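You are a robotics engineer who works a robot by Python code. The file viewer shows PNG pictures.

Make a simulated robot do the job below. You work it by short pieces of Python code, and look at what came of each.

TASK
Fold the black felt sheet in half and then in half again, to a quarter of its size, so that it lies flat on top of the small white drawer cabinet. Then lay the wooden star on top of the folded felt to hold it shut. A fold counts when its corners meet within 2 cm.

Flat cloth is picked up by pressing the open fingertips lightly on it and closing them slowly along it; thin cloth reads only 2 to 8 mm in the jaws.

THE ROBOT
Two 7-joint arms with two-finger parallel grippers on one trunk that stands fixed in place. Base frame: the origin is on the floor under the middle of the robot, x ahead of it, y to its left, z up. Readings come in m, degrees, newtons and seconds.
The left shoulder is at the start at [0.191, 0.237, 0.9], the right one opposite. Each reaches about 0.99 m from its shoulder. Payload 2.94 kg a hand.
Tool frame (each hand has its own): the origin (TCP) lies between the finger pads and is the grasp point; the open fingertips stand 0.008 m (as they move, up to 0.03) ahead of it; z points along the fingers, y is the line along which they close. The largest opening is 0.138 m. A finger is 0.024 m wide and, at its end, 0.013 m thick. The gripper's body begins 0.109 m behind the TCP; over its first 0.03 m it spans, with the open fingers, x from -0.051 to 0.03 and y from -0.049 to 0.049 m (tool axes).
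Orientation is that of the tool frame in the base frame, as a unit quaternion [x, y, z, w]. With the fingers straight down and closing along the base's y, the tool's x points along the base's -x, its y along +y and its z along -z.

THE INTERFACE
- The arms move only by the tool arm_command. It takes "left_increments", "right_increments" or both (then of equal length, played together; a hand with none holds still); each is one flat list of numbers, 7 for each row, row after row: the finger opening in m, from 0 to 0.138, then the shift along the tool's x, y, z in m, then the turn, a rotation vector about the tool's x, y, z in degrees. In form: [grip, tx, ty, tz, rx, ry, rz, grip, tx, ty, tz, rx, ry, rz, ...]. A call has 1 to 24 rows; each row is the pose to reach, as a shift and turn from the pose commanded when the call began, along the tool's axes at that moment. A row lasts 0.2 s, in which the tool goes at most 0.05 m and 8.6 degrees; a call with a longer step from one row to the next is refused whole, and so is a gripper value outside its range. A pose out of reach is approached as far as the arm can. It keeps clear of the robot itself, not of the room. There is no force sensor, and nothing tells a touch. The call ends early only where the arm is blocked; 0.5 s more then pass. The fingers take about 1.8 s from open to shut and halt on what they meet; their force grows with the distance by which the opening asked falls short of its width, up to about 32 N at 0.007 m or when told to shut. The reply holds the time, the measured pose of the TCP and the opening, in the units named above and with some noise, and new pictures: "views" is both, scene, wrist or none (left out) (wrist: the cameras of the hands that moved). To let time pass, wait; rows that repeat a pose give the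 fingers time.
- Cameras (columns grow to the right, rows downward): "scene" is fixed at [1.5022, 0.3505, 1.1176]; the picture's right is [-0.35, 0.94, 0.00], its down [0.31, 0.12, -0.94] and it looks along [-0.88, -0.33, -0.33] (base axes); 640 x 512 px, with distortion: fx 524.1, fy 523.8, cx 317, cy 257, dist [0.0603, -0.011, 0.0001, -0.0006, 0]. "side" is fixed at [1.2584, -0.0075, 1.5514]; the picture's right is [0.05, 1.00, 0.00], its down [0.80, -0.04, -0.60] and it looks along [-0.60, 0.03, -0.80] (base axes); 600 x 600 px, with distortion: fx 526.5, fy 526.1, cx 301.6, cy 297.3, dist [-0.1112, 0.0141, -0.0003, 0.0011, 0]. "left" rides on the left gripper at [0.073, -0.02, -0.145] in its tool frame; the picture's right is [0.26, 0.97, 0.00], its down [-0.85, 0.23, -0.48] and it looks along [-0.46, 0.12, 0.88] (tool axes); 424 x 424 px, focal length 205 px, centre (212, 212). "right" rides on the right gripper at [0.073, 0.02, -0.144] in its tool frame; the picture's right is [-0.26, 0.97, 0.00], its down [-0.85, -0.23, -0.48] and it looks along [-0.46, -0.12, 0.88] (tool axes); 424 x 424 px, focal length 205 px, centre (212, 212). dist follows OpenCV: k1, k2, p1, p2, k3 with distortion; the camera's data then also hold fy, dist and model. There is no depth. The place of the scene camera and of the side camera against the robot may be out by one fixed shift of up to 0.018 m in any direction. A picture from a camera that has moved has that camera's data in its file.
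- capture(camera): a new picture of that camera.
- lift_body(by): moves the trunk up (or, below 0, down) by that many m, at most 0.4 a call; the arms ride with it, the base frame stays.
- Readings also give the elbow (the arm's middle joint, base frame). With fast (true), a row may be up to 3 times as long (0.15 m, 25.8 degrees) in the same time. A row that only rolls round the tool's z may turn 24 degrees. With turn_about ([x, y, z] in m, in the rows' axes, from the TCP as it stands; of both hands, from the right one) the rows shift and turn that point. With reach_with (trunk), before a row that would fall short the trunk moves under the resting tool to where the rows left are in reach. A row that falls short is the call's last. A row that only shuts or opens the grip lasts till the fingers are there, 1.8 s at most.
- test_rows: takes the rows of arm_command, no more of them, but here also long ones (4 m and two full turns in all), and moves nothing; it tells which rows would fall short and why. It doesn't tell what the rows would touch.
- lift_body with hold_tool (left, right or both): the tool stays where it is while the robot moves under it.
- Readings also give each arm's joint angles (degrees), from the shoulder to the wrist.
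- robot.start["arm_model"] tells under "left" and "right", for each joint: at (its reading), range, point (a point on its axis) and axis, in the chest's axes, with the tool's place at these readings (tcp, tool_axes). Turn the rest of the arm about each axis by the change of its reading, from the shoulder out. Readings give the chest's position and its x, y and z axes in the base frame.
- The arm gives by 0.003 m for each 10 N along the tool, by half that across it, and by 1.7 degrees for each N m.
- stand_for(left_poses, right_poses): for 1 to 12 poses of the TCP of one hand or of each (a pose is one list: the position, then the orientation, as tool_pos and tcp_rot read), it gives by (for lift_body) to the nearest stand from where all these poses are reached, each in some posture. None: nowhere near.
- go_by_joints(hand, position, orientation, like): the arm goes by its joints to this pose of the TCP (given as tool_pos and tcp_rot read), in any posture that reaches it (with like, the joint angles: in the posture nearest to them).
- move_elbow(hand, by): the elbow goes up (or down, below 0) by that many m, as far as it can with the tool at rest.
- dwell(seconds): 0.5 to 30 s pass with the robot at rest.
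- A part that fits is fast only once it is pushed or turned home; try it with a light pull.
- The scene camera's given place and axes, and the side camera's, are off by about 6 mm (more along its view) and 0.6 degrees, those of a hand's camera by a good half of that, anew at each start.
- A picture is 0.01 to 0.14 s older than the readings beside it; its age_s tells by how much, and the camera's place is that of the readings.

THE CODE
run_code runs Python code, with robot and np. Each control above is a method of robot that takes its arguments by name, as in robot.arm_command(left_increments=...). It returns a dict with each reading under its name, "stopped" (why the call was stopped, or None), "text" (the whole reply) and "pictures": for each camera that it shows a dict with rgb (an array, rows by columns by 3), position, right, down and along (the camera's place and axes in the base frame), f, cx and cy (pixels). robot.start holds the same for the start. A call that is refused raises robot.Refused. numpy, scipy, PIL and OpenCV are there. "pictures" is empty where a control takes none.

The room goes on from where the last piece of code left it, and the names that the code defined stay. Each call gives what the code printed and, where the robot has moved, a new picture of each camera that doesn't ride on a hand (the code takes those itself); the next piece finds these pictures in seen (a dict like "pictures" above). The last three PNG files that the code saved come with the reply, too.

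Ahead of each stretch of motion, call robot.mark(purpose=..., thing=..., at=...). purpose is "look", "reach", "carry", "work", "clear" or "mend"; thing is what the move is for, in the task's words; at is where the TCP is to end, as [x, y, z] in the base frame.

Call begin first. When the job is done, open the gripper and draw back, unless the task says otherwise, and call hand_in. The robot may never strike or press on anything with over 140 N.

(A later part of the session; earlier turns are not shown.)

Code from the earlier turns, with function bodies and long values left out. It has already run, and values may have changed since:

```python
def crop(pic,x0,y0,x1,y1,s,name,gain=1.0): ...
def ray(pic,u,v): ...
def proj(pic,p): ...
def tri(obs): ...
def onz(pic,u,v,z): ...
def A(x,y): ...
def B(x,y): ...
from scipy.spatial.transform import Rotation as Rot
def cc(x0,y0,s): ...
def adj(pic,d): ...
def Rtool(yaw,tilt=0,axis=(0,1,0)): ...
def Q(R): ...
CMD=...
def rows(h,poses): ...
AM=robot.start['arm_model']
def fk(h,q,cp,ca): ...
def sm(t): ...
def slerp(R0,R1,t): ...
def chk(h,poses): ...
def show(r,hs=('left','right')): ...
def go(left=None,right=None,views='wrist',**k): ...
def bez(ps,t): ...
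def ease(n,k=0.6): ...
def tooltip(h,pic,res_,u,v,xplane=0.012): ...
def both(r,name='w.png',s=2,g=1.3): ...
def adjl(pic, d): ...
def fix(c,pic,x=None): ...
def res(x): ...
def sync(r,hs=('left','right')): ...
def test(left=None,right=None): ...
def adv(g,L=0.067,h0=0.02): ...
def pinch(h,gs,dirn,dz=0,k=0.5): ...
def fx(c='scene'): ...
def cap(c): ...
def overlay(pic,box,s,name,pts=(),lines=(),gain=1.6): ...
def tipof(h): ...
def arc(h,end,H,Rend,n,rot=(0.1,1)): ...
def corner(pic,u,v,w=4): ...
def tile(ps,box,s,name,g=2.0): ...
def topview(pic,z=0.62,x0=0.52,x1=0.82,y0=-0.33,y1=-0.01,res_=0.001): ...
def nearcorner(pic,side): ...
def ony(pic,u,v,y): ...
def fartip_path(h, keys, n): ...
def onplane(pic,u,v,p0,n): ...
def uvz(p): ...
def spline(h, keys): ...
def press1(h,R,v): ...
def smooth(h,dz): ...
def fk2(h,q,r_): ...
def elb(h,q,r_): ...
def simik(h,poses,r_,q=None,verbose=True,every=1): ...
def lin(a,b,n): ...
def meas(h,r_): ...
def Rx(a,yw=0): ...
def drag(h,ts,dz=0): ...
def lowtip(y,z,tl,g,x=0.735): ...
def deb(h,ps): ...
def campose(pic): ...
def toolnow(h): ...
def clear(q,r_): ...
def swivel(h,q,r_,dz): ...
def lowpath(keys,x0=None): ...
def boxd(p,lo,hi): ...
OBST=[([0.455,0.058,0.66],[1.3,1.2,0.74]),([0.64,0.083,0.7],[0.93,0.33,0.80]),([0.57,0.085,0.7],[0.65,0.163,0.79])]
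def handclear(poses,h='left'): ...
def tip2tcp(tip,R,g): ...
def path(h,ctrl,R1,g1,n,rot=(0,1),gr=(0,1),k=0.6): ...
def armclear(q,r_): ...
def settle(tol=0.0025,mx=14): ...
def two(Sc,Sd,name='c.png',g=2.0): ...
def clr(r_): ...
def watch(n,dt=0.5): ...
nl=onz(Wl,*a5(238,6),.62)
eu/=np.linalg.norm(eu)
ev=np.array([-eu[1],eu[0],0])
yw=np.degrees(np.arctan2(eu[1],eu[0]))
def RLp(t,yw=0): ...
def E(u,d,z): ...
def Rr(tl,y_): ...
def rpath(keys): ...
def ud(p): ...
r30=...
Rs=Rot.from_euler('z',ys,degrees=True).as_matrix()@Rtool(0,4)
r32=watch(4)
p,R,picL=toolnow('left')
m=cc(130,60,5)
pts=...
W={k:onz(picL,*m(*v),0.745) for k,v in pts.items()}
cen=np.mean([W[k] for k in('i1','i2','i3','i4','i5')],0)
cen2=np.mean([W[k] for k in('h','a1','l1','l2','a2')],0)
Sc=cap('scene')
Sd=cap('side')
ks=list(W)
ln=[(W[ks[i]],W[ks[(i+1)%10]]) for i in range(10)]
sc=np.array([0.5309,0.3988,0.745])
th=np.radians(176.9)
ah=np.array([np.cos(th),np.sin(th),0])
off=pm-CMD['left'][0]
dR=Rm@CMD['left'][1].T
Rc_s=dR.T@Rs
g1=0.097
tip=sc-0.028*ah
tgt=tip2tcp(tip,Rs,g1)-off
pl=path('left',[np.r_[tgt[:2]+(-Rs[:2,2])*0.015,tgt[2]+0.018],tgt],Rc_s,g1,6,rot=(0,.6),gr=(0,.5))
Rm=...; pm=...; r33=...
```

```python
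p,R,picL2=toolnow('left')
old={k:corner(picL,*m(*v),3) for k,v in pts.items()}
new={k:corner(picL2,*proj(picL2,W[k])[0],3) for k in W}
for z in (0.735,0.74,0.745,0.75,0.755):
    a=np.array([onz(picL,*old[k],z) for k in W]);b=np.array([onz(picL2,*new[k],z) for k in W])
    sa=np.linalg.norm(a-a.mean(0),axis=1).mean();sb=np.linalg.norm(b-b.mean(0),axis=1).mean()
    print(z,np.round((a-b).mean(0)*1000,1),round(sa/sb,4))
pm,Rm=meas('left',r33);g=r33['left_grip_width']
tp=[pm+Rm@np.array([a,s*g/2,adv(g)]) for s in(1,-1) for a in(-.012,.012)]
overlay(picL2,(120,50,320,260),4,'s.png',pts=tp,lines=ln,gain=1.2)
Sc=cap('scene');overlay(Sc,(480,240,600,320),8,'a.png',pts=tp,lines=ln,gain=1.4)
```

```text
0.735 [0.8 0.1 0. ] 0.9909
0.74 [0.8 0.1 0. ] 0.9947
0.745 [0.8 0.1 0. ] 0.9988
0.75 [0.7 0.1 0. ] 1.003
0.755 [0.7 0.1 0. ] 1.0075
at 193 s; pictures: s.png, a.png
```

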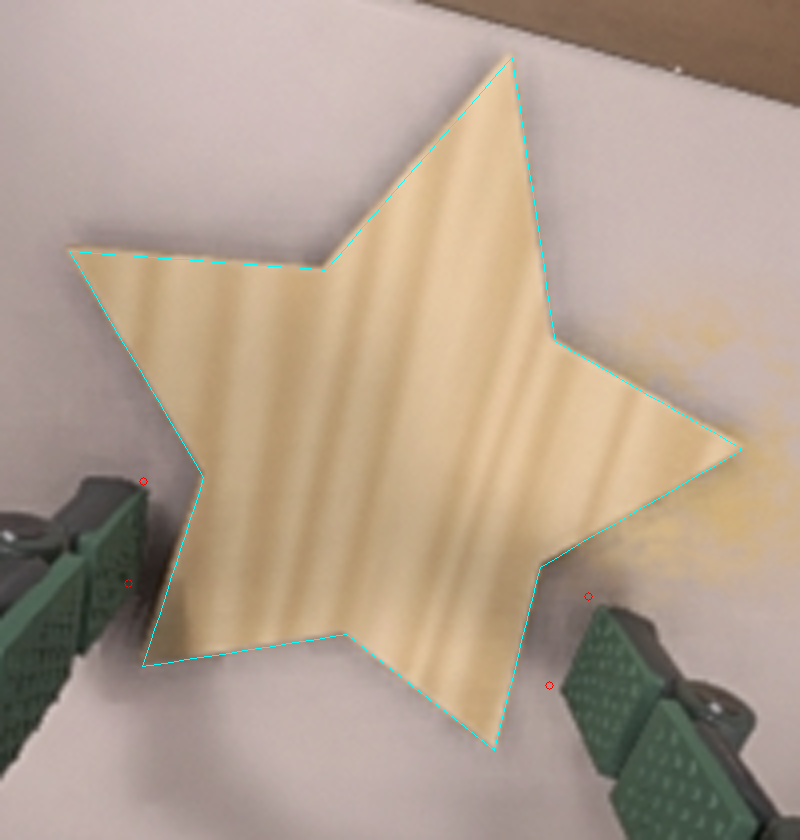

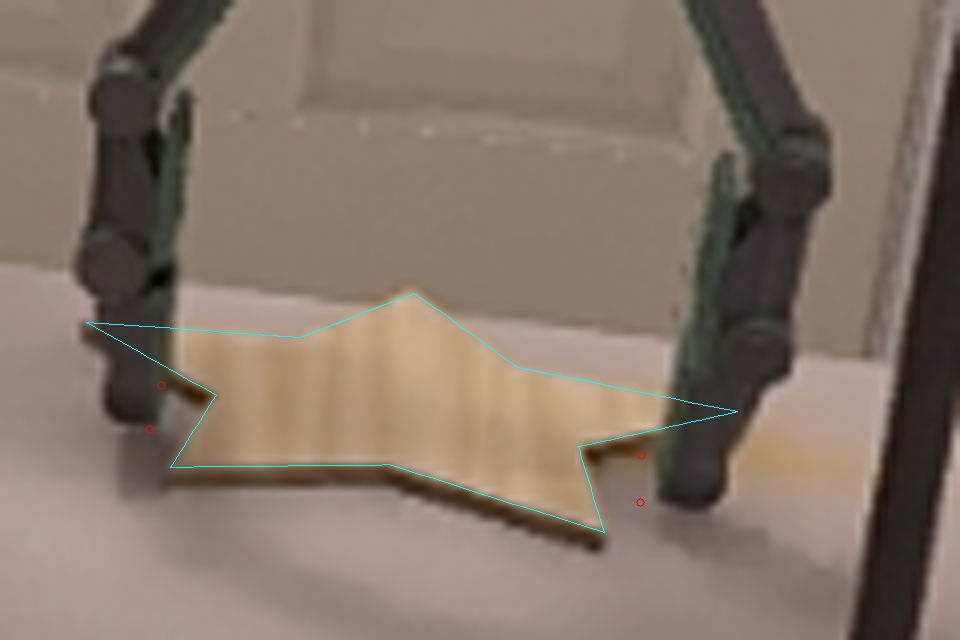

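```python
off=pm-CMD['left'][0];Rk=CMD['left'][1]
def P(z,g,ga=None):
    t=np.array([tip[0],tip[1]-0.002,z]);return (tip2tcp(t,Rs,ga or g)-off,Rk,g)
pl=[P(0.7435,0.095),P(0.741,0.091),P(0.7395,0.087),P(0.7395,0.083),P(0.7395,0.079,0.082),P(0.7395,0.072,0.082),P(0.7395,0.072,0.082)]
r34=go(pl,None);clr(r34)
pm,Rm=meas('left',r34);g=r34['left_grip_width'];t_=pm+Rm[:,2]*adv(g);print('tip',t_)
p,R,picL3=toolnow('left')
tp=[pm+Rm@np.array([a,s*g/2,adv(g)]) for s in(1,-1) for a in(-.012,.012)]
overlay(picL3,(120,50,320,260),4,'s.png',pts=tp,lines=ln,gain=1.2)
Sc=cap('scene');overlay(Sc,(480,240,600,320),8,'a.png',pts=tp,gain=1.4)
```

```text
t 195.3 stopped None
left [0.5603 0.3948 0.7667] err mm [-8.8 -1.1 -4.4] rot err [-0.1  -0.66  0.72] grip 0.0832 q [126.1, 105.5, -86.6, 127.1, 114.2, -94.2, 45.3] elbow [0.2778, 0.5842, 1.0078]
195.3 chest [0.144, 0.0006, 0.881] clear R 0.078 L 0.188 [109.7, 75.9, -82.6, 114.8, 97.6, -80.5, -30.4] [126.1, 105.5, -86.6, 127.1, 114.2, -94.2, 45.3] [0.6935, -0.2463, 0.6494] [0.5603, 0.3948, 0.7667] [-0.05, 0.684] None
tip [0.5585 0.3949 0.7403]
at 195 s; pictures: scene, side, s.png, a.png
```

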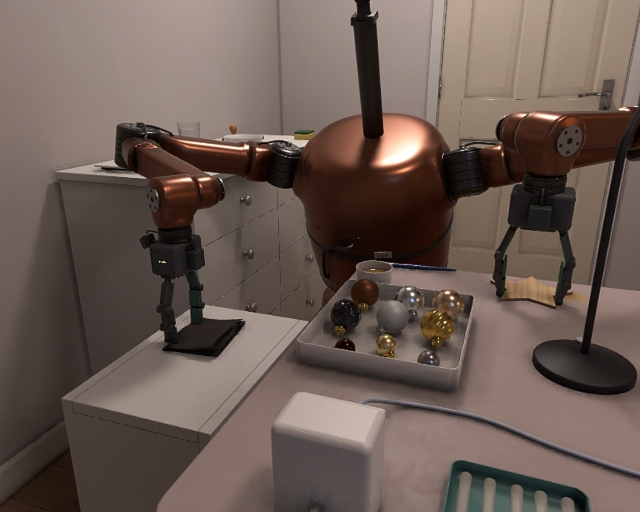

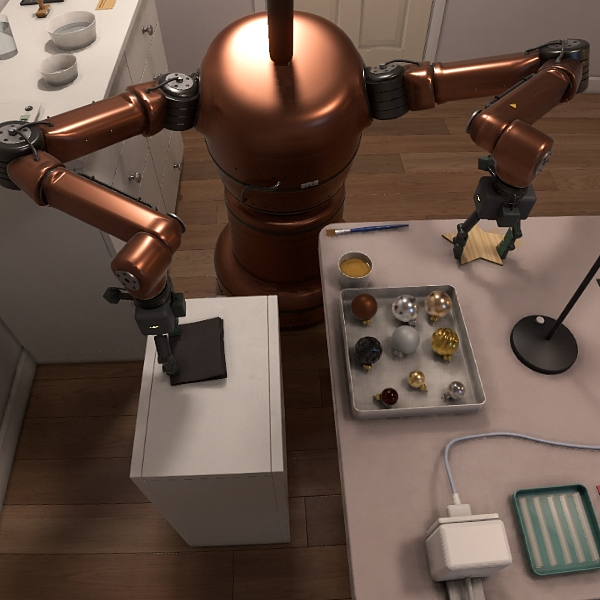

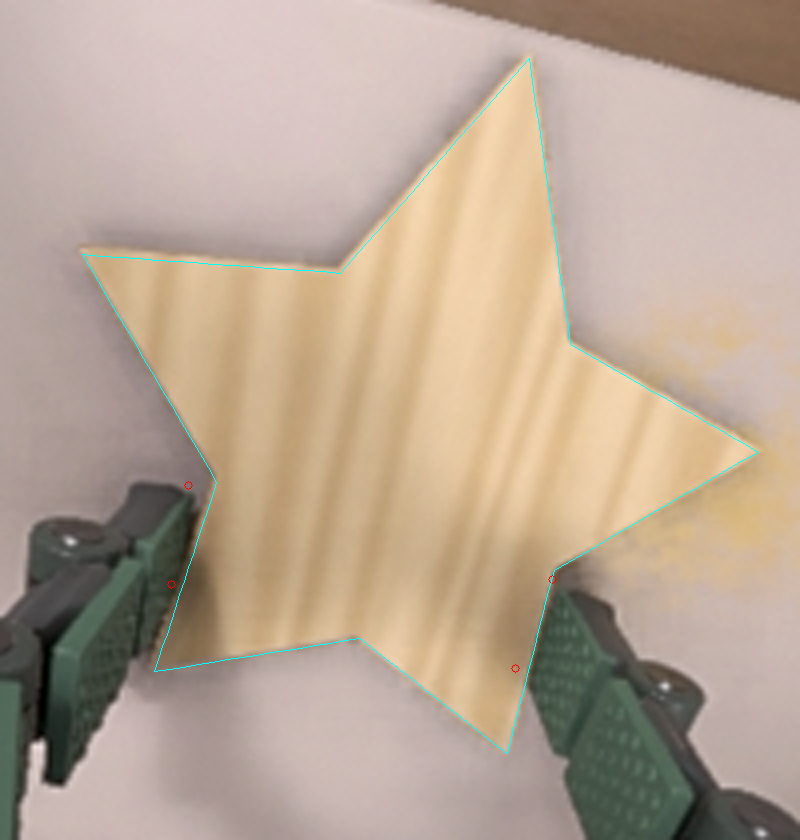

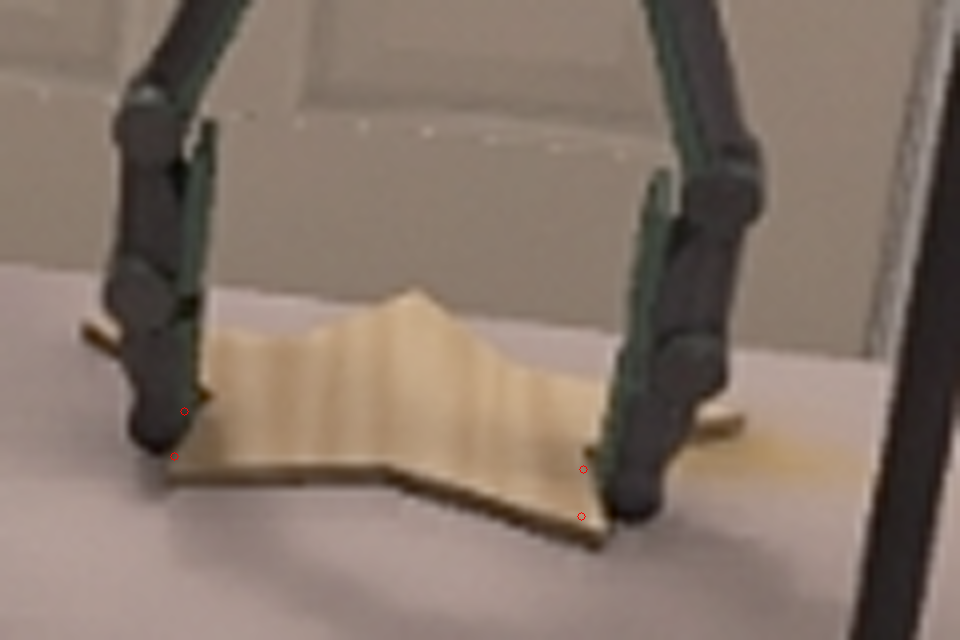

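```python
pm,Rm=meas('left',r34)
scT=Rm.T@(sc-pm)  # star top centre in tool frame
print('star centre in tool',scT)
Rz=lambda a:Rot.from_euler('z',a,degrees=True).as_matrix()
dyaw=(90+yw)-176.9
Rp=Rz(dyaw)@Rm
def starpose(u,d,ztop,R=Rp,s=None): return E(u,d,ztop)-R@(scT if s is None else s)
pP=starpose(0.074,0.042,0.635);pH=starpose(0.074,0.042,0.70)
print(pP,pH)
for nm,r_ in(('fwd',r30),('back',r34)):
    print(nm)
    ps=[(pm+(pH-pm)*t+np.array([0,0,0.13*np.sin(np.pi*t)]),slerp(Rm,Rp,t),0.083) for t in np.linspace(0,1,12)]+[(pP,Rp,0.083)]
    q=simik('left',ps,r_,np.array(r34['left_joint angles'],float),every=4);print('armclear',armclear(q,r_))
    pr,Rr=meas('right',r_)
    for tg in([0.72,-0.40,0.76],[0.76,-0.40,0.76],[0.74,-0.42,0.82],[0.70,-0.42,0.84]):
        tg=np.array(tg);q=np.array(r_['right_joint angles'],float);cs=[]
        for t in np.linspace(0,1,10):
            q=simik('right',[(bez([pr,pr+[0,0,0.08],tg],t),Rr,0.09)],r_,q,verbose=False);cs.append(round(clear(q,r_),3))
        print(tg,np.round(q),cs,np.round(elb('right',q,r_),3))
print(AM['left']['range'])
print(OBST)
```

```text
star centre in tool [0.028  0.0024 0.0237]
[ 0.6873 -0.2231  0.6567] [ 0.6873 -0.2231  0.7217]
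fwd
0 [0.56  0.395 0.767] [134. 121. -80. 142. 120. -98.  49.] elbow [0.242 0.498 0.996] 
4 [0.606 0.17  0.869] [ 145.   80.  -70.  130.  133. -100.   54.] elbow [0.401 0.45  1.049] 
8 [ 0.653 -0.055  0.832] [142.  43. -72. 109. 120. -97.  37.] elbow [0.512 0.309 1.059] 
12 [ 0.687 -0.223  0.657] [132.  14. -81.  85. 100. -88.  12.] elbow [0.552 0.173 0.989] 
armclear 0.06401525642664337
[ 0.72 -0.4   0.76] [120. 102. -74. 120. 109. -93. -47.] [np.float64(0.082), np.float64(0.084), np.float64(0.084), np.float64(0.084), np.float64(0.083), np.float64(0.082), np.float64(0.081), np.float64(0.08), np.float64(0.079), np.float64(0.078)] [ 0.301 -0.556  0.991]
[ 0.76 -0.4   0.76] [120.  97. -75. 112. 107. -94. -49.] [np.float64(0.082), np.float64(0.084), np.float64(0.084), np.float64(0.084), np.float64(0.084), np.float64(0.083), np.float64(0.082), np.float64(0.081), np.float64(0.081), np.float64(0.08)] [ 0.332 -0.554  0.991]
[ 0.74 -0.42  0.82] [ 125.  100.  -72.  111.  111. -102.  -51.] [np.float64(0.082), np.float64(0.084), np.float64(0.084), np.float64(0.084), np.float64(0.084), np.float64(0.084), np.float64(0.083), np.float64(0.083), np.float64(0.083), np.float64(0.083)] [ 0.314 -0.556  0.988]
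[ 0.7  -0.42  0.84] [ 127.  104.  -70.  116.  115. -104.  -49.] [np.float64(0.082), np.float64(0.084), np.float64(0.084), np.float64(0.084), np.float64(0.084), np.float64(0.083), np.float64(0.083), np.float64(0.083), np.float64(0.083), np.float64(0.083)] [ 0.286 -0.559  0.983]
back
0 [0.56  0.395 0.767] [126. 106. -87. 127. 114. -94.  45.] elbow [0.277 0.584 1.008] 
4 [0.606 0.17  0.869] [ 137.   73.  -78.  115.  124. -100.   41.] elbow [0.437 0.46  1.07 ] 
8 [ 0.653 -0.055  0.832] [135.  38. -77.  92. 116. -98.  21.] elbow [0.529 0.261 1.054] 
12 [ 0.687 -0.223  0.657] [125.   7. -82.  60. 101. -89.  -6.] elbow [0.527 0.08  0.938] 
armclear 0.0719377403124039
[ 0.72 -0.4   0.76] [115.  87. -79. 100. 106. -93. -54.] [np.float64(0.078), np.float64(0.082), np.float64(0.085), np.float64(0.088), np.float64(0.089), np.float64(0.091), np.float64(0.091), np.float64(0.091), np.float64(0.091), np.float64(0.09)] [ 0.393 -0.546  0.99 ]
[ 0.76 -0.4   0.76] [115.  81. -79.  90. 104. -94. -58.] [np.float64(0.078), np.float64(0.082), np.float64(0.085), np.float64(0.088), np.float64(0.09), np.float64(0.091), np.float64(0.092), np.float64(0.092), np.float64(0.092), np.float64(0.092)] [ 0.425 -0.524  0.986]
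[ 0.74 -0.42  0.82] [ 120.   84.  -77.   89.  107. -100.  -60.] [np.float64(0.078), np.float64(0.082), np.float64(0.086), np.float64(0.089), np.float64(0.092), np.float64(0.094), np.float64(0.096), np.float64(0.097), np.float64(0.098), np.float64(0.1)] [ 0.407 -0.531  1.005]
[ 0.7  -0.42  0.84] [ 121.   89.  -76.   97.  109. -102.  -56.] [np.float64(0.078), np.float64(0.082), np.float64(0.086), np.float64(0.089), np.float64(0.092), np.float64(0.095), np.float64(0.096), np.float64(0.098), np.float64(0.099), np.float64(0.1)] [ 0.376 -0.549  1.012]
[[-66.0, 170.0], [-23.0, 147.0], [-147.0, 147.0], [2.0, 144.0], [-164.0, 164.0], [-115.0, 115.0], [-172.0, 172.0]]
[([0.455, 0.058, 0.66], [1.3, 1.2, 0.74]), ([0.64, 0.083, 0.7], [0.93, 0.33, 0.8]), ([0.57, 0.085, 0.7], [0.65, 0.163, 0.79])]
at 195 s; pictures: none, as the robot has not moved
```

```python
robot.mark(purpose="carry",thing="wooden star",at=[float(v) for v in pP])
p0,R0,g0=CMD['left']
pl=[(p0+np.array([0.0,-0.002*t**2,0.045*t]),R0,g0) for t in (0.08,0.25,0.5,0.78,1.0)]
r35=go(pl,None);clr(r35)
p,R,picL4=toolnow('left')
pm2,Rm2=meas('left',r35)
WT={k:Rm.T@(v-pm) for k,v in W.items()}
ln2=[(pm2+Rm2@WT[ks[i]],pm2+Rm2@WT[ks[(i+1)%10]]) for i in range(10)]
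overlay(picL4,(120,50,320,260),4,'s.png',lines=ln2,gain=1.2)
Sc=cap('scene');overlay(Sc,(480,230,600,310),8,'a.png',lines=ln2,gain=1.4)
```

```text
t 196.8 stopped None
left [0.5627 0.3928 0.8112] err mm [-6.4 -1.1 -4.9] rot err [-0.21 -0.66  0.73] grip 0.0832 q [128.9, 104.6, -82.6, 123.9, 118.2, -100.1, 45.7] elbow [0.2822, 0.5862, 1.0122]
196.8 chest [0.1441, 0.0007, 0.8809] clear R 0.078 L 0.229 [109.7, 75.9, -82.6, 114.8, 97.6, -80.5, -30.4] [128.9, 104.6, -82.6, 123.9, 118.2, -100.1, 45.7] [0.6935, -0.2463, 0.6494] [0.5627, 0.3928, 0.8112] [-0.05, 0.684] None
at 197 s; pictures: scene, side, s.png, a.png
```

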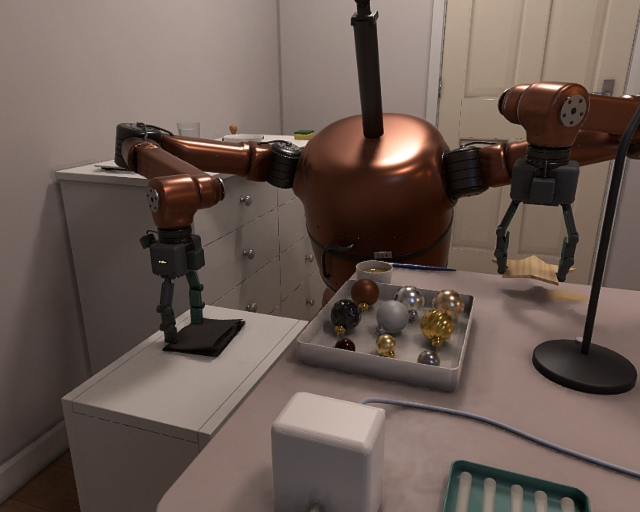

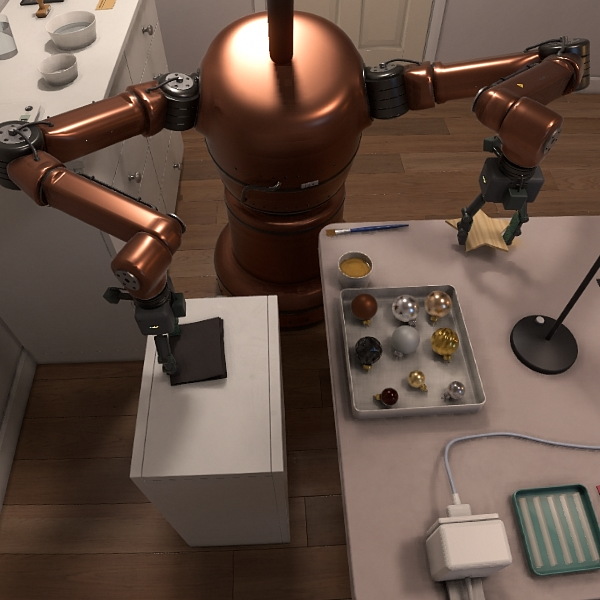

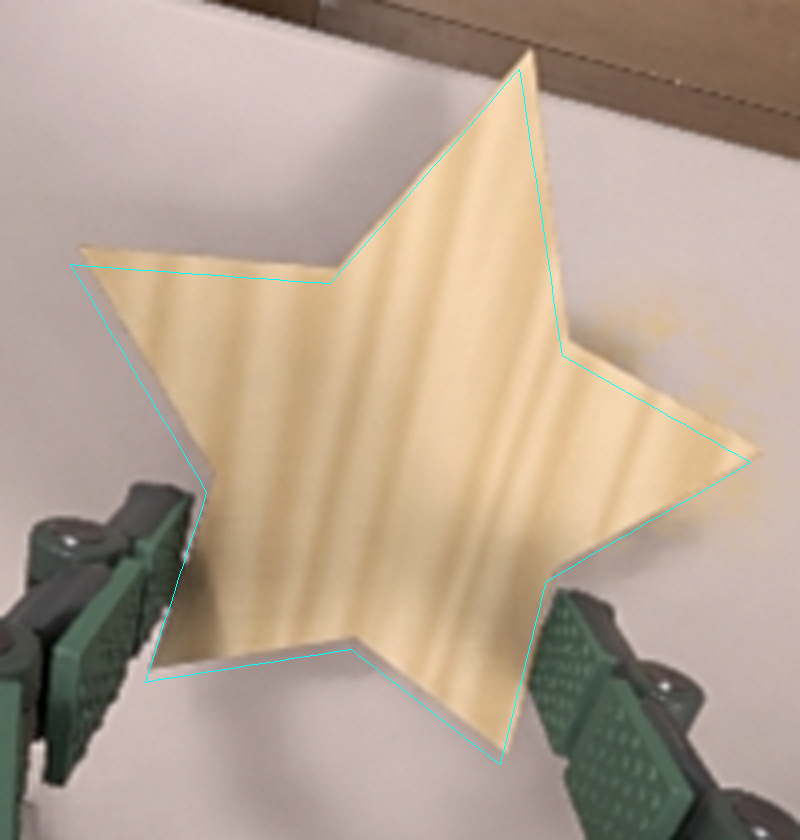

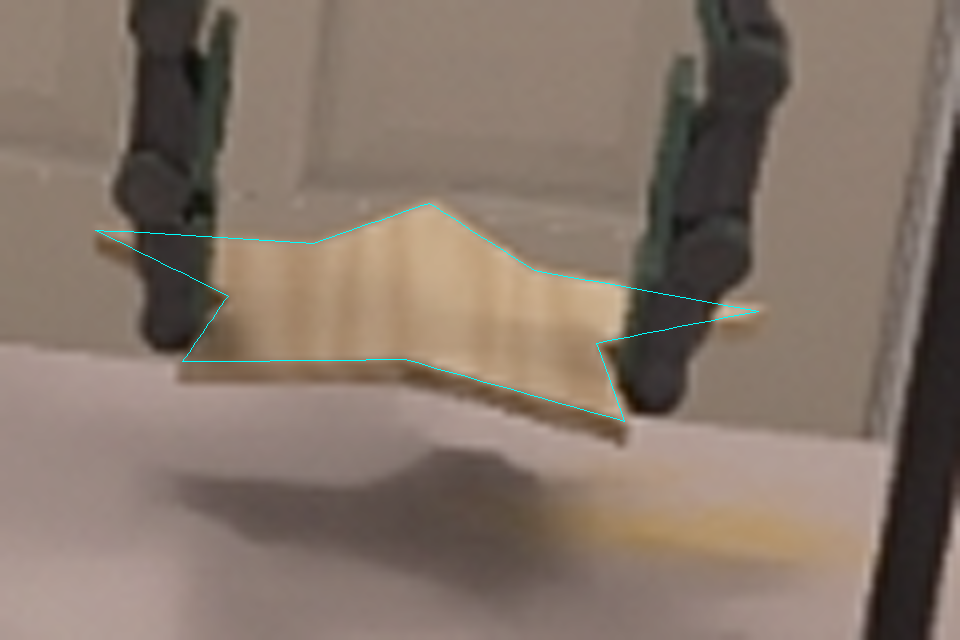

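```python
offL=np.array([-0.005,-0.001,-0.004])
dR=Rm2@CMD['left'][1].T
RpC=Rz(dyaw)@CMD['left'][1]
end=np.array([0.683,-0.06,0.825])-offL
p0=CMD['left'][0]
pl=path('left',[p0+[0.0,-0.02,0.085],np.array([0.665,0.08,0.93]),end],RpC,CMD['left'][2],24,rot=(0.08,0.95))
pr0,Rr0,gr0=CMD['right']
pr=[(pr0+np.array([0,0,0.027])*(0 if i<12 else (lambda t:t*t*(3-2*t))((i-11)/12)),Rr0,gr0) for i in range(24)]
mn=[min(boxd(p+offL+R@v,lo,hi) for v in WT.values() for lo,hi in OBST) for p,R,g in pl]
print(np.round(mn,3));print(handclear([(p+offL,R,g) for p,R,g in pl]))
for q in pl[::3]+[pl[-1]]: print(np.round(q[0],3))
ok=test(pl,pr)
```

```text
[0.052 0.051 0.049 0.05  0.054 0.058 0.06  0.052 0.054 0.06  0.064 0.066
 0.067 0.066 0.064 0.06  0.055 0.049 0.041 0.033 0.026 0.026 0.032 0.039]
0.03955494883903178
[0.569 0.392 0.821]
[0.572 0.378 0.842]
[0.583 0.338 0.867]
[0.603 0.27  0.886]
[0.629 0.181 0.893]
[0.654 0.09  0.886]
[0.673 0.013 0.866]
[ 0.684 -0.039  0.842]
[ 0.688 -0.059  0.829]
L [np.float64(0.032292675442696823), np.float64(5.15013278511102)]
R [np.float64(0.0033437500000000897), 0]
every row is in reach
at 197 s; pictures: scene, side
```

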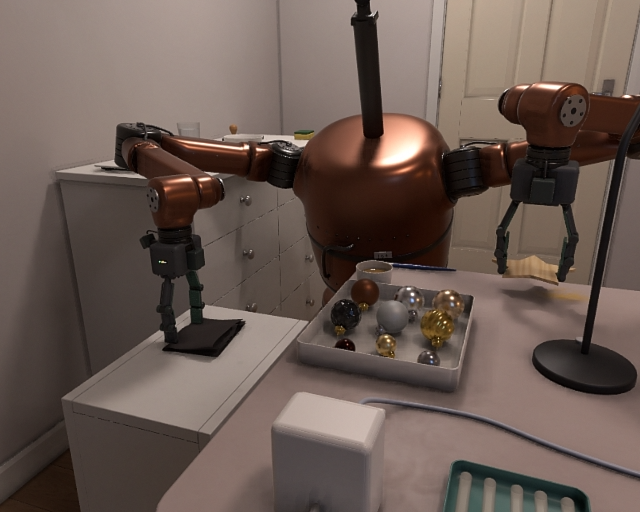

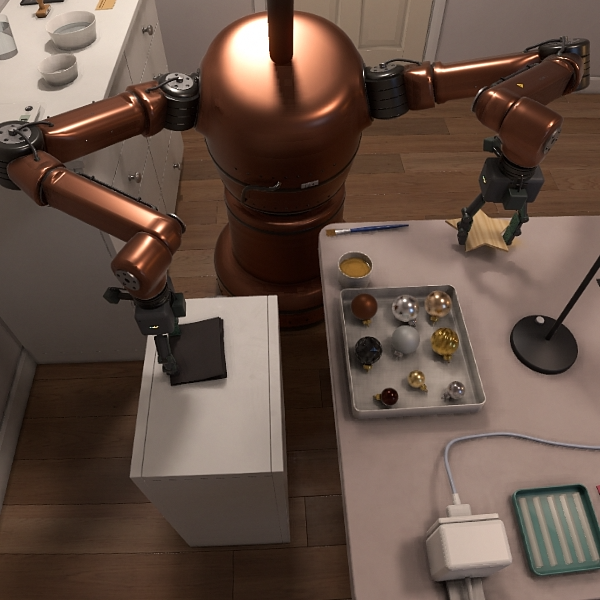

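```python
end=np.array([0.683,-0.06,0.85])-offL
pl=path('left',[p0+[0.0,-0.02,0.10],np.array([0.665,0.08,0.955]),end],RpC,CMD['left'][2],24,rot=(0.08,0.95))
mn=[min(boxd(p+offL+R@v,lo,hi) for v in WT.values() for lo,hi in OBST) for p,R,g in pl]
print(np.round(mn,3))
if test(pl,pr):
    r36=go(pl,pr);clr(r36)
    both(r36)
    Sc=cap('scene');Sd=cap('side');two(Sc,Sd)
```

```text
[0.052 0.051 0.05  0.052 0.057 0.063 0.067 0.063 0.068 0.075 0.08  0.084
 0.087 0.087 0.086 0.082 0.078 0.073 0.065 0.058 0.05  0.047 0.047 0.049]
L [np.float64(0.03228471958469964), np.float64(5.15013278511102)]
R [np.float64(0.0033437500000000897), 0]
every row is in reach
t 204.1 stopped None
left [ 0.7008 -0.059   0.8437] err mm [ 12.8   0.  -10.3] rot err [-0.11  0.31  0.58] grip 0.0832 q [142.5, 40.4, -74.3, 98.1, 117.3, -99.4, 5.2] elbow [0.507, 0.2676, 1.0979]
right [ 0.7076 -0.2512  0.6665] err mm [14.  -2.1 -8.2] rot err [ 0.24  0.25 -1.1 ] grip 0.0878 q [116.7, 86.0, -79.9, 129.3, 100.4, -82.6, -23.0] elbow [0.3985, -0.5394, 0.9916]
204.1 chest [0.2341, 0.0003, 0.8758] clear R 0.084 L 0.157 [116.7, 86.0, -79.9, 129.3, 100.4, -82.6, -23.0] [142.5, 40.4, -74.3, 98.1, 117.3, -99.4, 5.2] [0.7076, -0.2512, 0.6665] [0.7008, -0.059, 0.8437] [-0.05, 0.684] None
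at 204 s; pictures: scene, side, w.png, c.png
```

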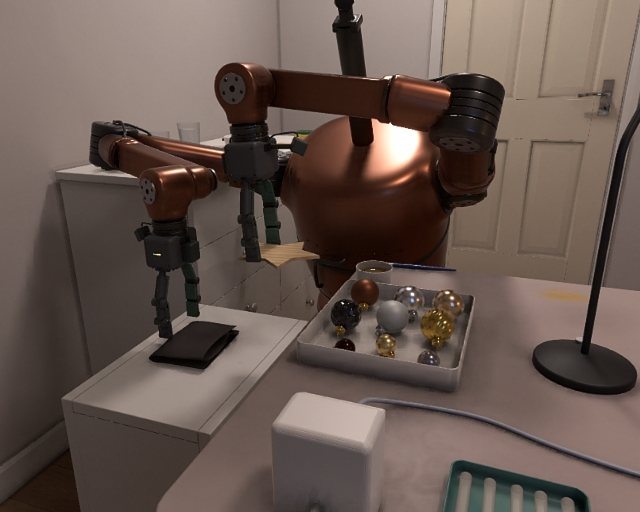

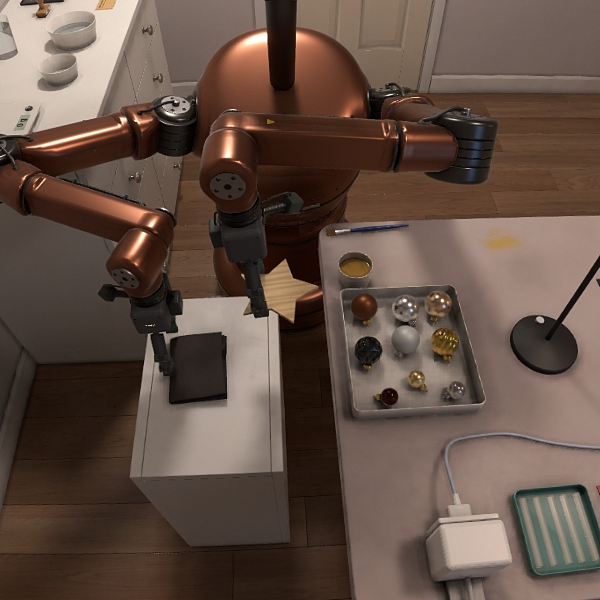

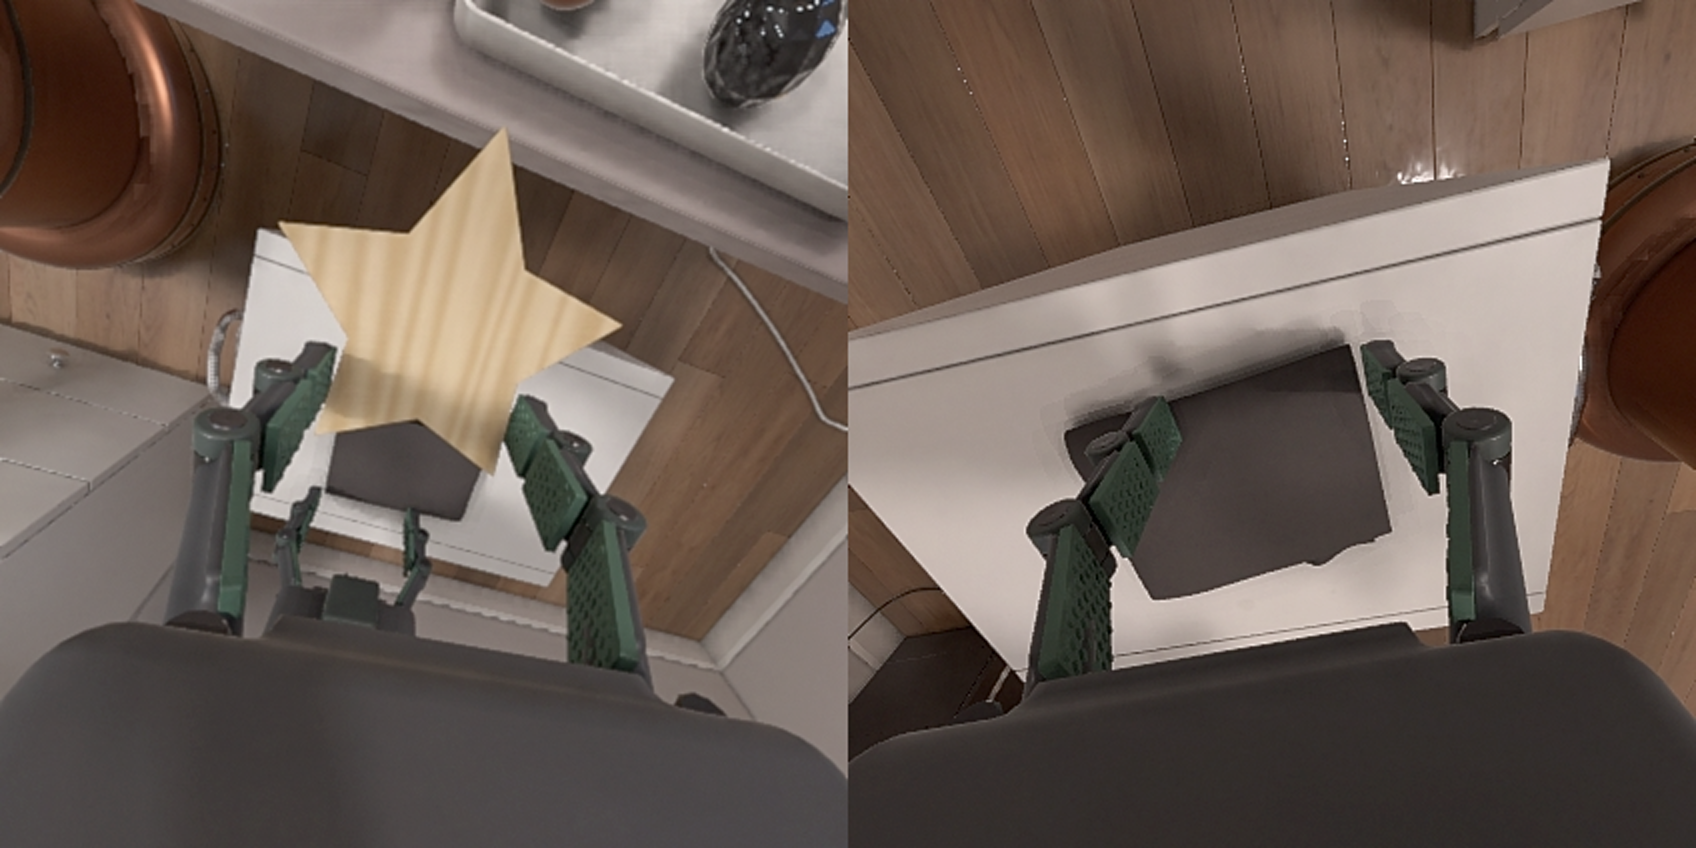

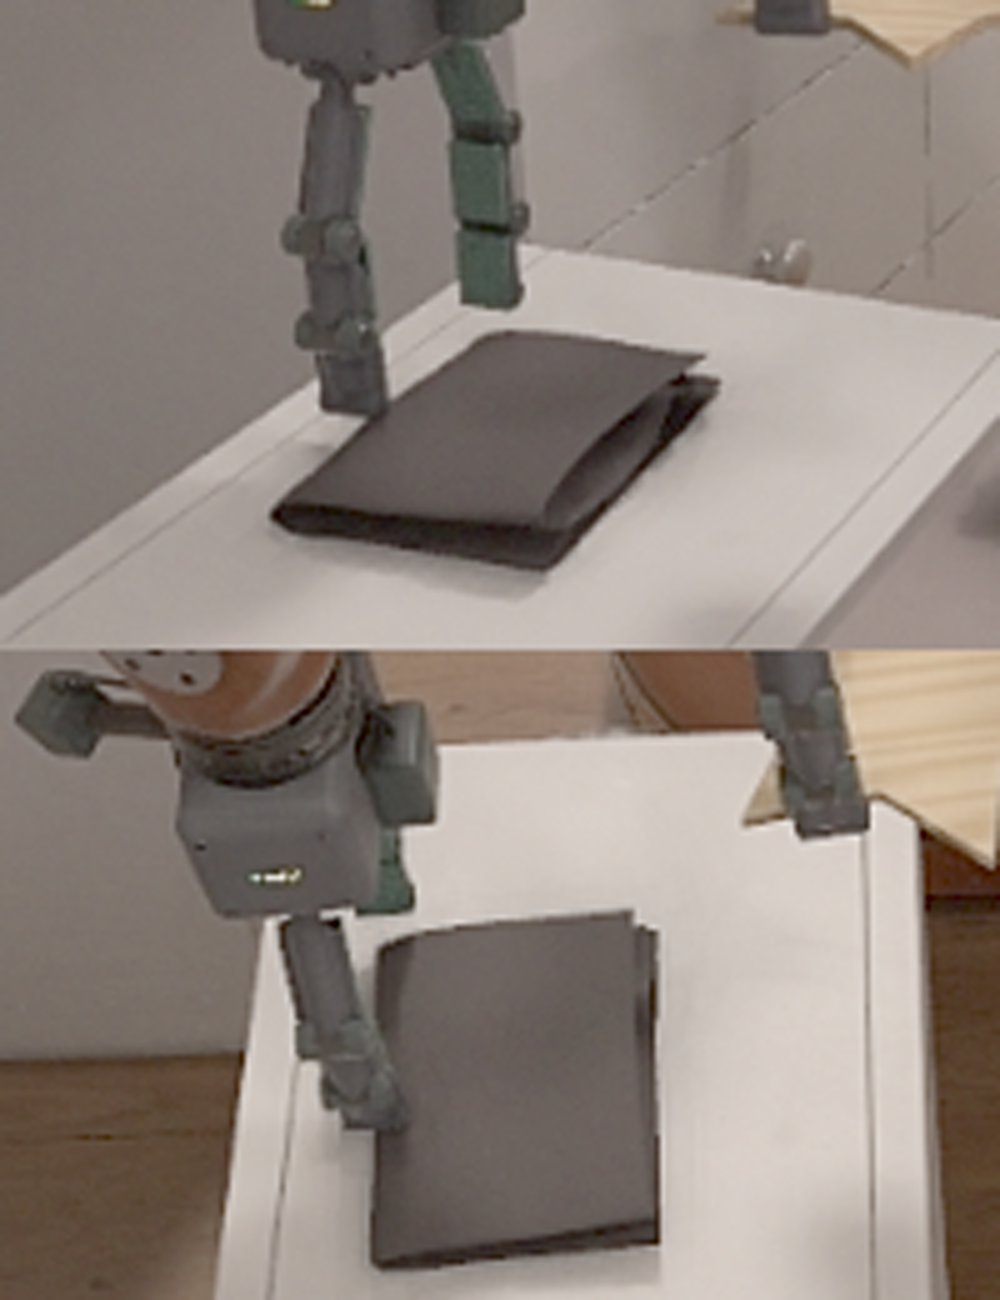

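```python
r37=watch(3)
Sc=cap('scene');Sd=cap('side');_,_,picR=toolnow('right');_,_,picL5=toolnow('left')
crop(Sc,140,310,250,380,10,'a.png',2.0)
crop(Sd,160,322,240,412,10,'b.png',2.0)
crop(picR,95,155,290,315,5,'c.png',1.8)
```

```text
204.6 [0.2471, 0.0005, 0.8745] [10.  4.  3.] [6. 1. 4.] 0.0878 0.087 133.5
205.2 [0.2226, -0.0012, 0.8772] [-17.  -4.   3.] [-18.  -2.  -7.] 0.0878 0.08 132.8
205.7 [0.2478, -0.0004, 0.8804] [ 22.   2. -10.] [21. -0. -8.] 0.0876 0.092 130.2
at 206 s; pictures: scene, side, a.png, b.png, c.png
```

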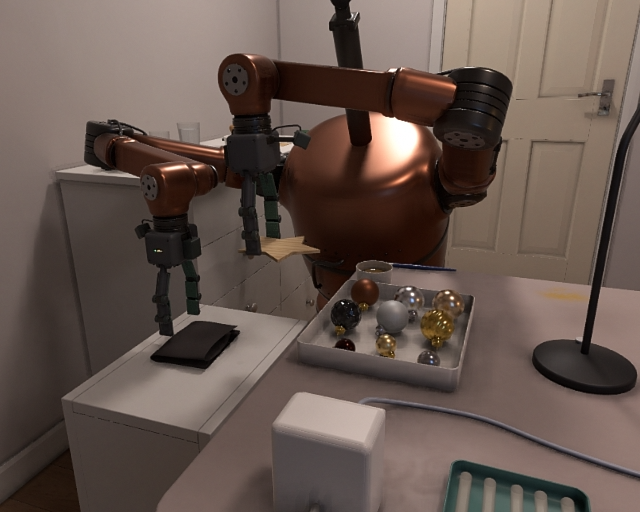

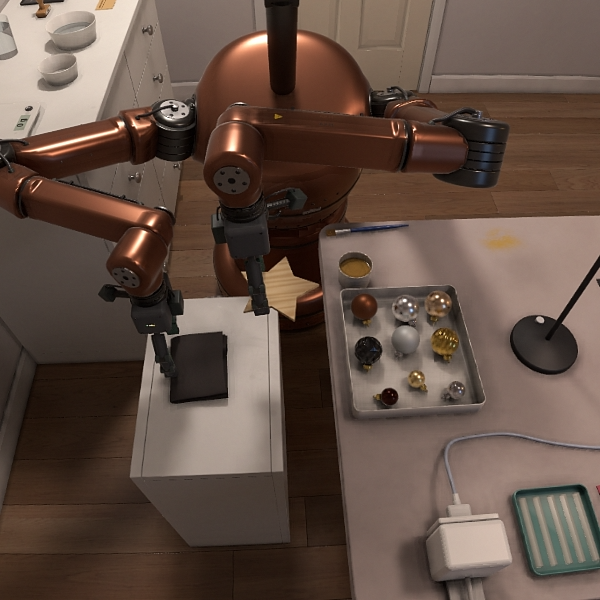

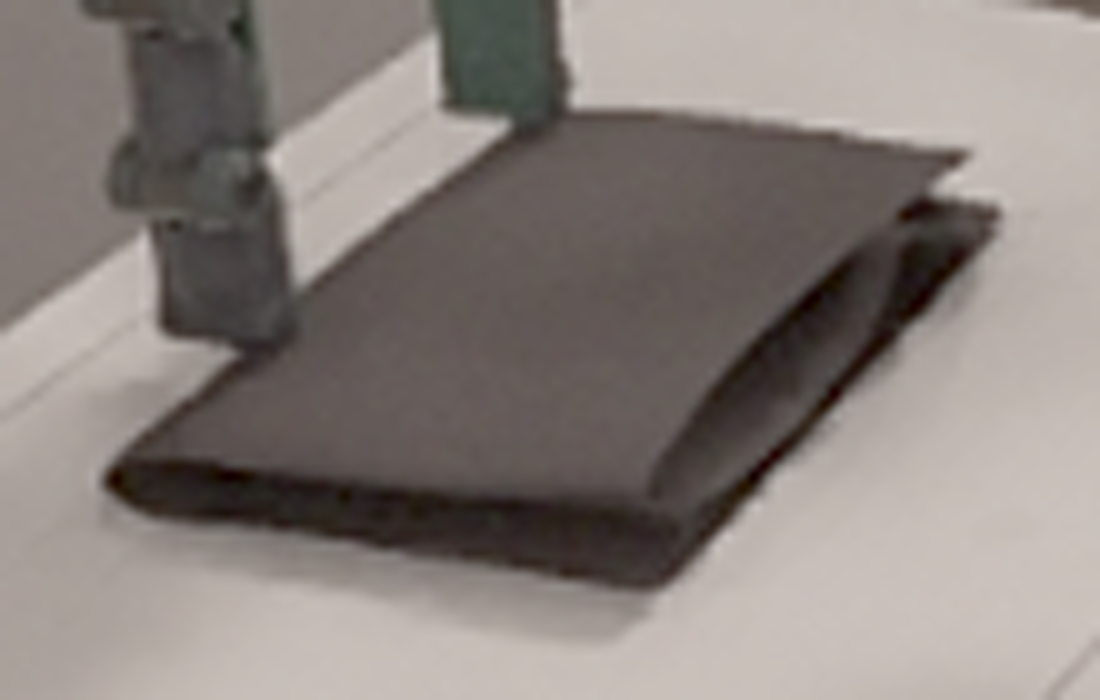

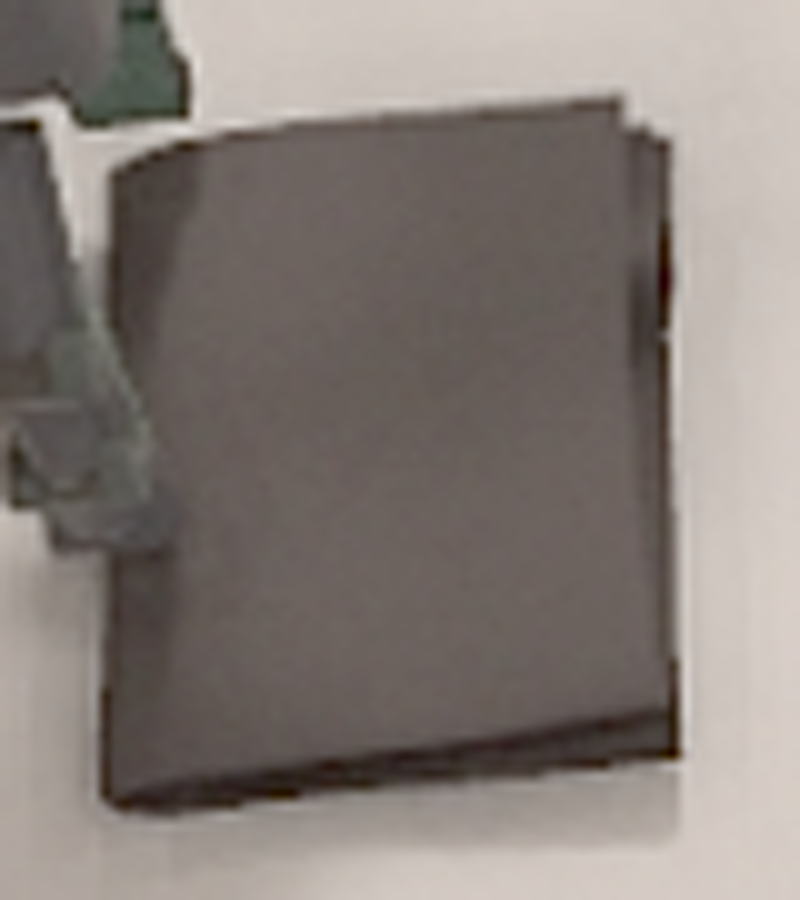

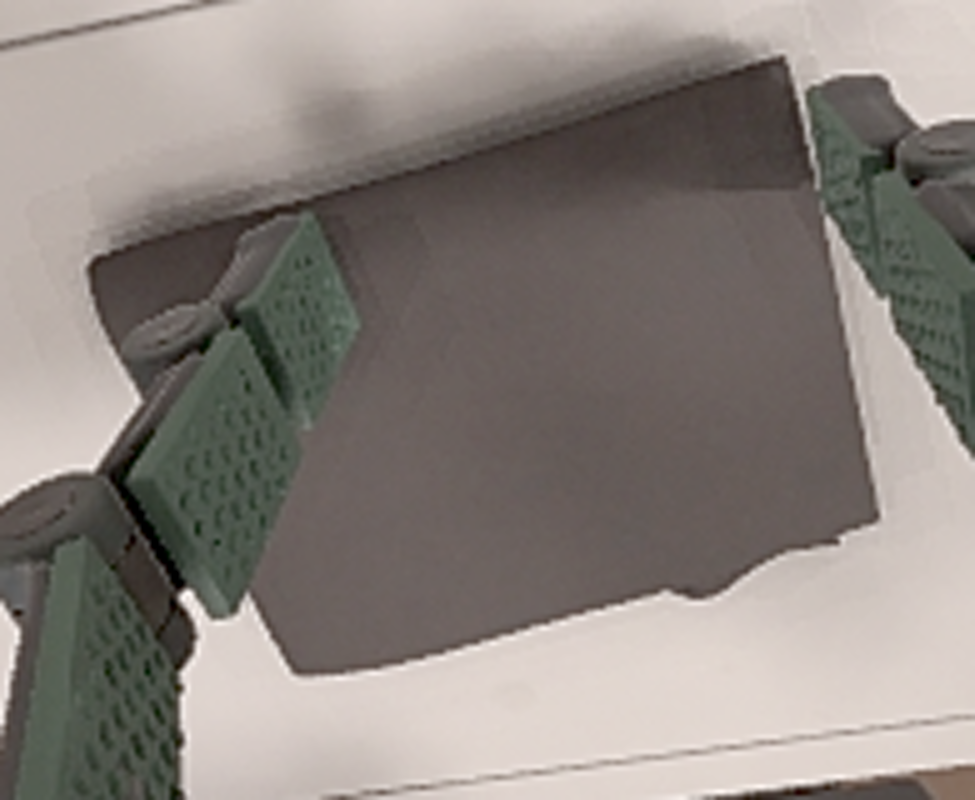

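```python
ma=cc(140,310,10);mb=cc(160,322,10)
obs=dict(nlb=((1000,210),(668,140)),flb=((655,590),(680,757)),fr=((105,482),(105,800)),nlt=((972,153),(622,95)),flt=((650,495),(655,700)))
F={}
for k,(a,b) in obs.items():
    F[k],e=tri([(Sc,*ma(*a)),(Sd,*mb(*b))]);print(k,np.round(F[k],4),np.round(e,4))
print('nr',onz(Sd,*mb(112,170),0.625))
print(nl,eu,ev)
for tg in([0.80,-0.42,0.80],[0.84,-0.42,0.80],[0.78,-0.44,0.80]):
    tg=np.array(tg);q=np.array(r37['right_joint angles'],float);cs=[];prr,Rr=meas('right',r37)
    for t in np.linspace(0,1,10):
        q=simik('right',[(bez([prr,prr+[0,0,0.08],tg],t),Rr,0.09)],r37,q,verbose=False);cs.append(float(round(clear(q,r37),3)))
    print(tg,np.round(q),cs,np.round(elb('right',q,r37),3))
```

```text
nlb [ 0.6604 -0.1378  0.63  ] [0.0002 0.0002]
flb [ 0.7992 -0.1329  0.622 ] [0.0003 0.0003]
fr [ 0.8055 -0.245   0.6264] [0.0001 0.0001]
nlt [ 0.6544 -0.1467  0.6386] [0. 0.]
flt [ 0.7945 -0.1358  0.6381] [0.0005 0.0005]
nr [ 0.6586 -0.2564  0.625 ]
[ 0.6108 -0.1567  0.62  ] [0.9975 0.0706 0.    ] [-0.0706  0.9975  0.    ]
[ 0.8  -0.42  0.8 ] [ 123.   92.  -75.  100.  108. -100.  -55.] [0.092, 0.093, 0.094, 0.094, 0.094, 0.093, 0.093, 0.092, 0.092, 0.093] [ 0.356 -0.547  1.003]
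[ 0.84 -0.42  0.8 ] [ 123.   86.  -75.   91.  106. -101.  -58.] [0.092, 0.093, 0.094, 0.095, 0.095, 0.095, 0.095, 0.096, 0.098, 0.102] [ 0.389 -0.538  1.003]
[ 0.78 -0.44  0.8 ] [ 122.   96.  -74.  103.  108. -100.  -56.] [0.092, 0.093, 0.094, 0.093, 0.092, 0.091, 0.09, 0.089, 0.088, 0.088] [ 0.334 -0.55   1.002]
at 206 s; pictures: none, as the robot has not moved
```

```python
nl=np.array([0.654,-0.1405,0.62]);yw=3.2;eu=np.array([np.cos(np.radians(yw)),np.sin(np.radians(yw)),0]);ev=np.array([-eu[1],eu[0],0])
Rp=Rz((90+yw)-176.9)@Rm
scT=np.array([0.030,0.003,0.0237])
pP=starpose(0.073,0.043,0.635,Rp);pH=starpose(0.073,0.043,0.72,Rp)
print(pP,pH)
robot.mark(purpose="carry",thing="wooden star",at=[float(v) for v in pP])
n=16
pr0,Rr0,gr0=CMD['right'];tg=np.array([0.83,-0.42,0.80])
pr=path('right',[pr0+[0.01,-0.02,0.09],tg],Rr0,gr0,13)
pr+= [pr[-1]]*(n-len(pr))
p0,R0,g0=CMD['left']
pl=path('left',[np.array([0.72,-0.15,0.84]),pH+[0,0,0.04],pH],Rp,g0,13)
pl=[(p0,R0,g0)]*(n-len(pl))+pl
for a,b in zip(pl,pr): print(np.round(a[0],3),np.round(b[0],3),round(a[0][1]-b[0][1],3))
if test(pl,pr):
    r38=go(pl,pr);clr(r38)
    r38=watch(5)
    Sc=cap('scene');Sd=cap('side');two(Sc,Sd)
```

```text
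[ 0.7281 -0.211   0.6566] [ 0.7281 -0.211   0.7416]
[ 0.688 -0.059  0.854] [ 0.695 -0.251  0.682] 0.192
[ 0.688 -0.059  0.854] [ 0.697 -0.254  0.692] 0.195
[ 0.688 -0.059  0.854] [ 0.701 -0.26   0.704] 0.201
[ 0.692 -0.07   0.852] [ 0.707 -0.268  0.718] 0.198
[ 0.697 -0.085  0.849] [ 0.715 -0.279  0.731] 0.194
[ 0.703 -0.103  0.843] [ 0.726 -0.294  0.745] 0.19
[ 0.708 -0.123  0.835] [ 0.74  -0.311  0.757] 0.188
[ 0.714 -0.143  0.825] [ 0.755 -0.33   0.768] 0.187
[ 0.718 -0.161  0.814] [ 0.772 -0.351  0.778] 0.19
[ 0.722 -0.177  0.801] [ 0.79  -0.372  0.786] 0.195
[ 0.724 -0.19   0.788] [ 0.806 -0.391  0.792] 0.201
[ 0.726 -0.199  0.775] [ 0.82  -0.408  0.797] 0.209
[ 0.727 -0.206  0.764] [ 0.83 -0.42  0.8 ] 0.214
[ 0.728 -0.209  0.754] [ 0.83 -0.42  0.8 ] 0.211
[ 0.728 -0.211  0.747] [ 0.83 -0.42  0.8 ] 0.209
[ 0.728 -0.211  0.742] [ 0.83 -0.42  0.8 ] 0.209
L [np.float64(0.02250887125283467), np.float64(0.06761929660938115)]
R [np.float64(0.028468639913506844), 0]
every row is in reach
t 210.1 stopped None
left [ 0.7359 -0.2068  0.7365] err mm [ 7.8  4.2 -5.1] rot err [0.64 0.05 1.01] grip 0.0832 q [135.1, 15.4, -77.9, 75.9, 104.2, -94.2, 3.9] elbow [0.5184, 0.1188, 1.0346]
right [ 0.8313 -0.4213  0.7942] err mm [ 1.3 -1.3 -5.8] rot err [0.55 0.58 0.19] grip 0.088 q [118.7, 86.9, -72.2, 93.4, 104.9, -99.6, -57.7] elbow [0.3792, -0.5392, 1.0212]
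210.1 chest [0.2441, -0.0003, 0.8893] clear R 0.1 L 0.107 [118.7, 86.9, -72.2, 93.4, 104.9, -99.6, -57.7] [135.1, 15.4, -77.9, 75.9, 104.2, -94.2, 3.9] [0.8313, -0.4213, 0.7942] [0.7359, -0.2068, 0.7365] [-0.054, 0.68] None
210.6 [0.2441, -0.0022, 0.8893] [-2.  1.  1.] [ 0. -0. -3.] 0.088 0.103 93.7
211.1 [0.244, -0.0021, 0.8893] [-2.  1.  1.] [ 2.  1. -2.] 0.088 0.103 93.7
211.7 [0.2443, -0.0021, 0.8893] [-2.  1.  1.] [ 2. -1. -2.] 0.088 0.103 93.7
212.2 [0.2442, -0.0021, 0.8893] [-2.  1.  1.] [ 1. -1. -2.] 0.088 0.103 93.8
212.7 [0.2441, -0.0021, 0.8893] [-2.  1.  1.] [ 1. -1. -2.] 0.088 0.103 93.8
at 213 s; pictures: scene, side, c.png
```

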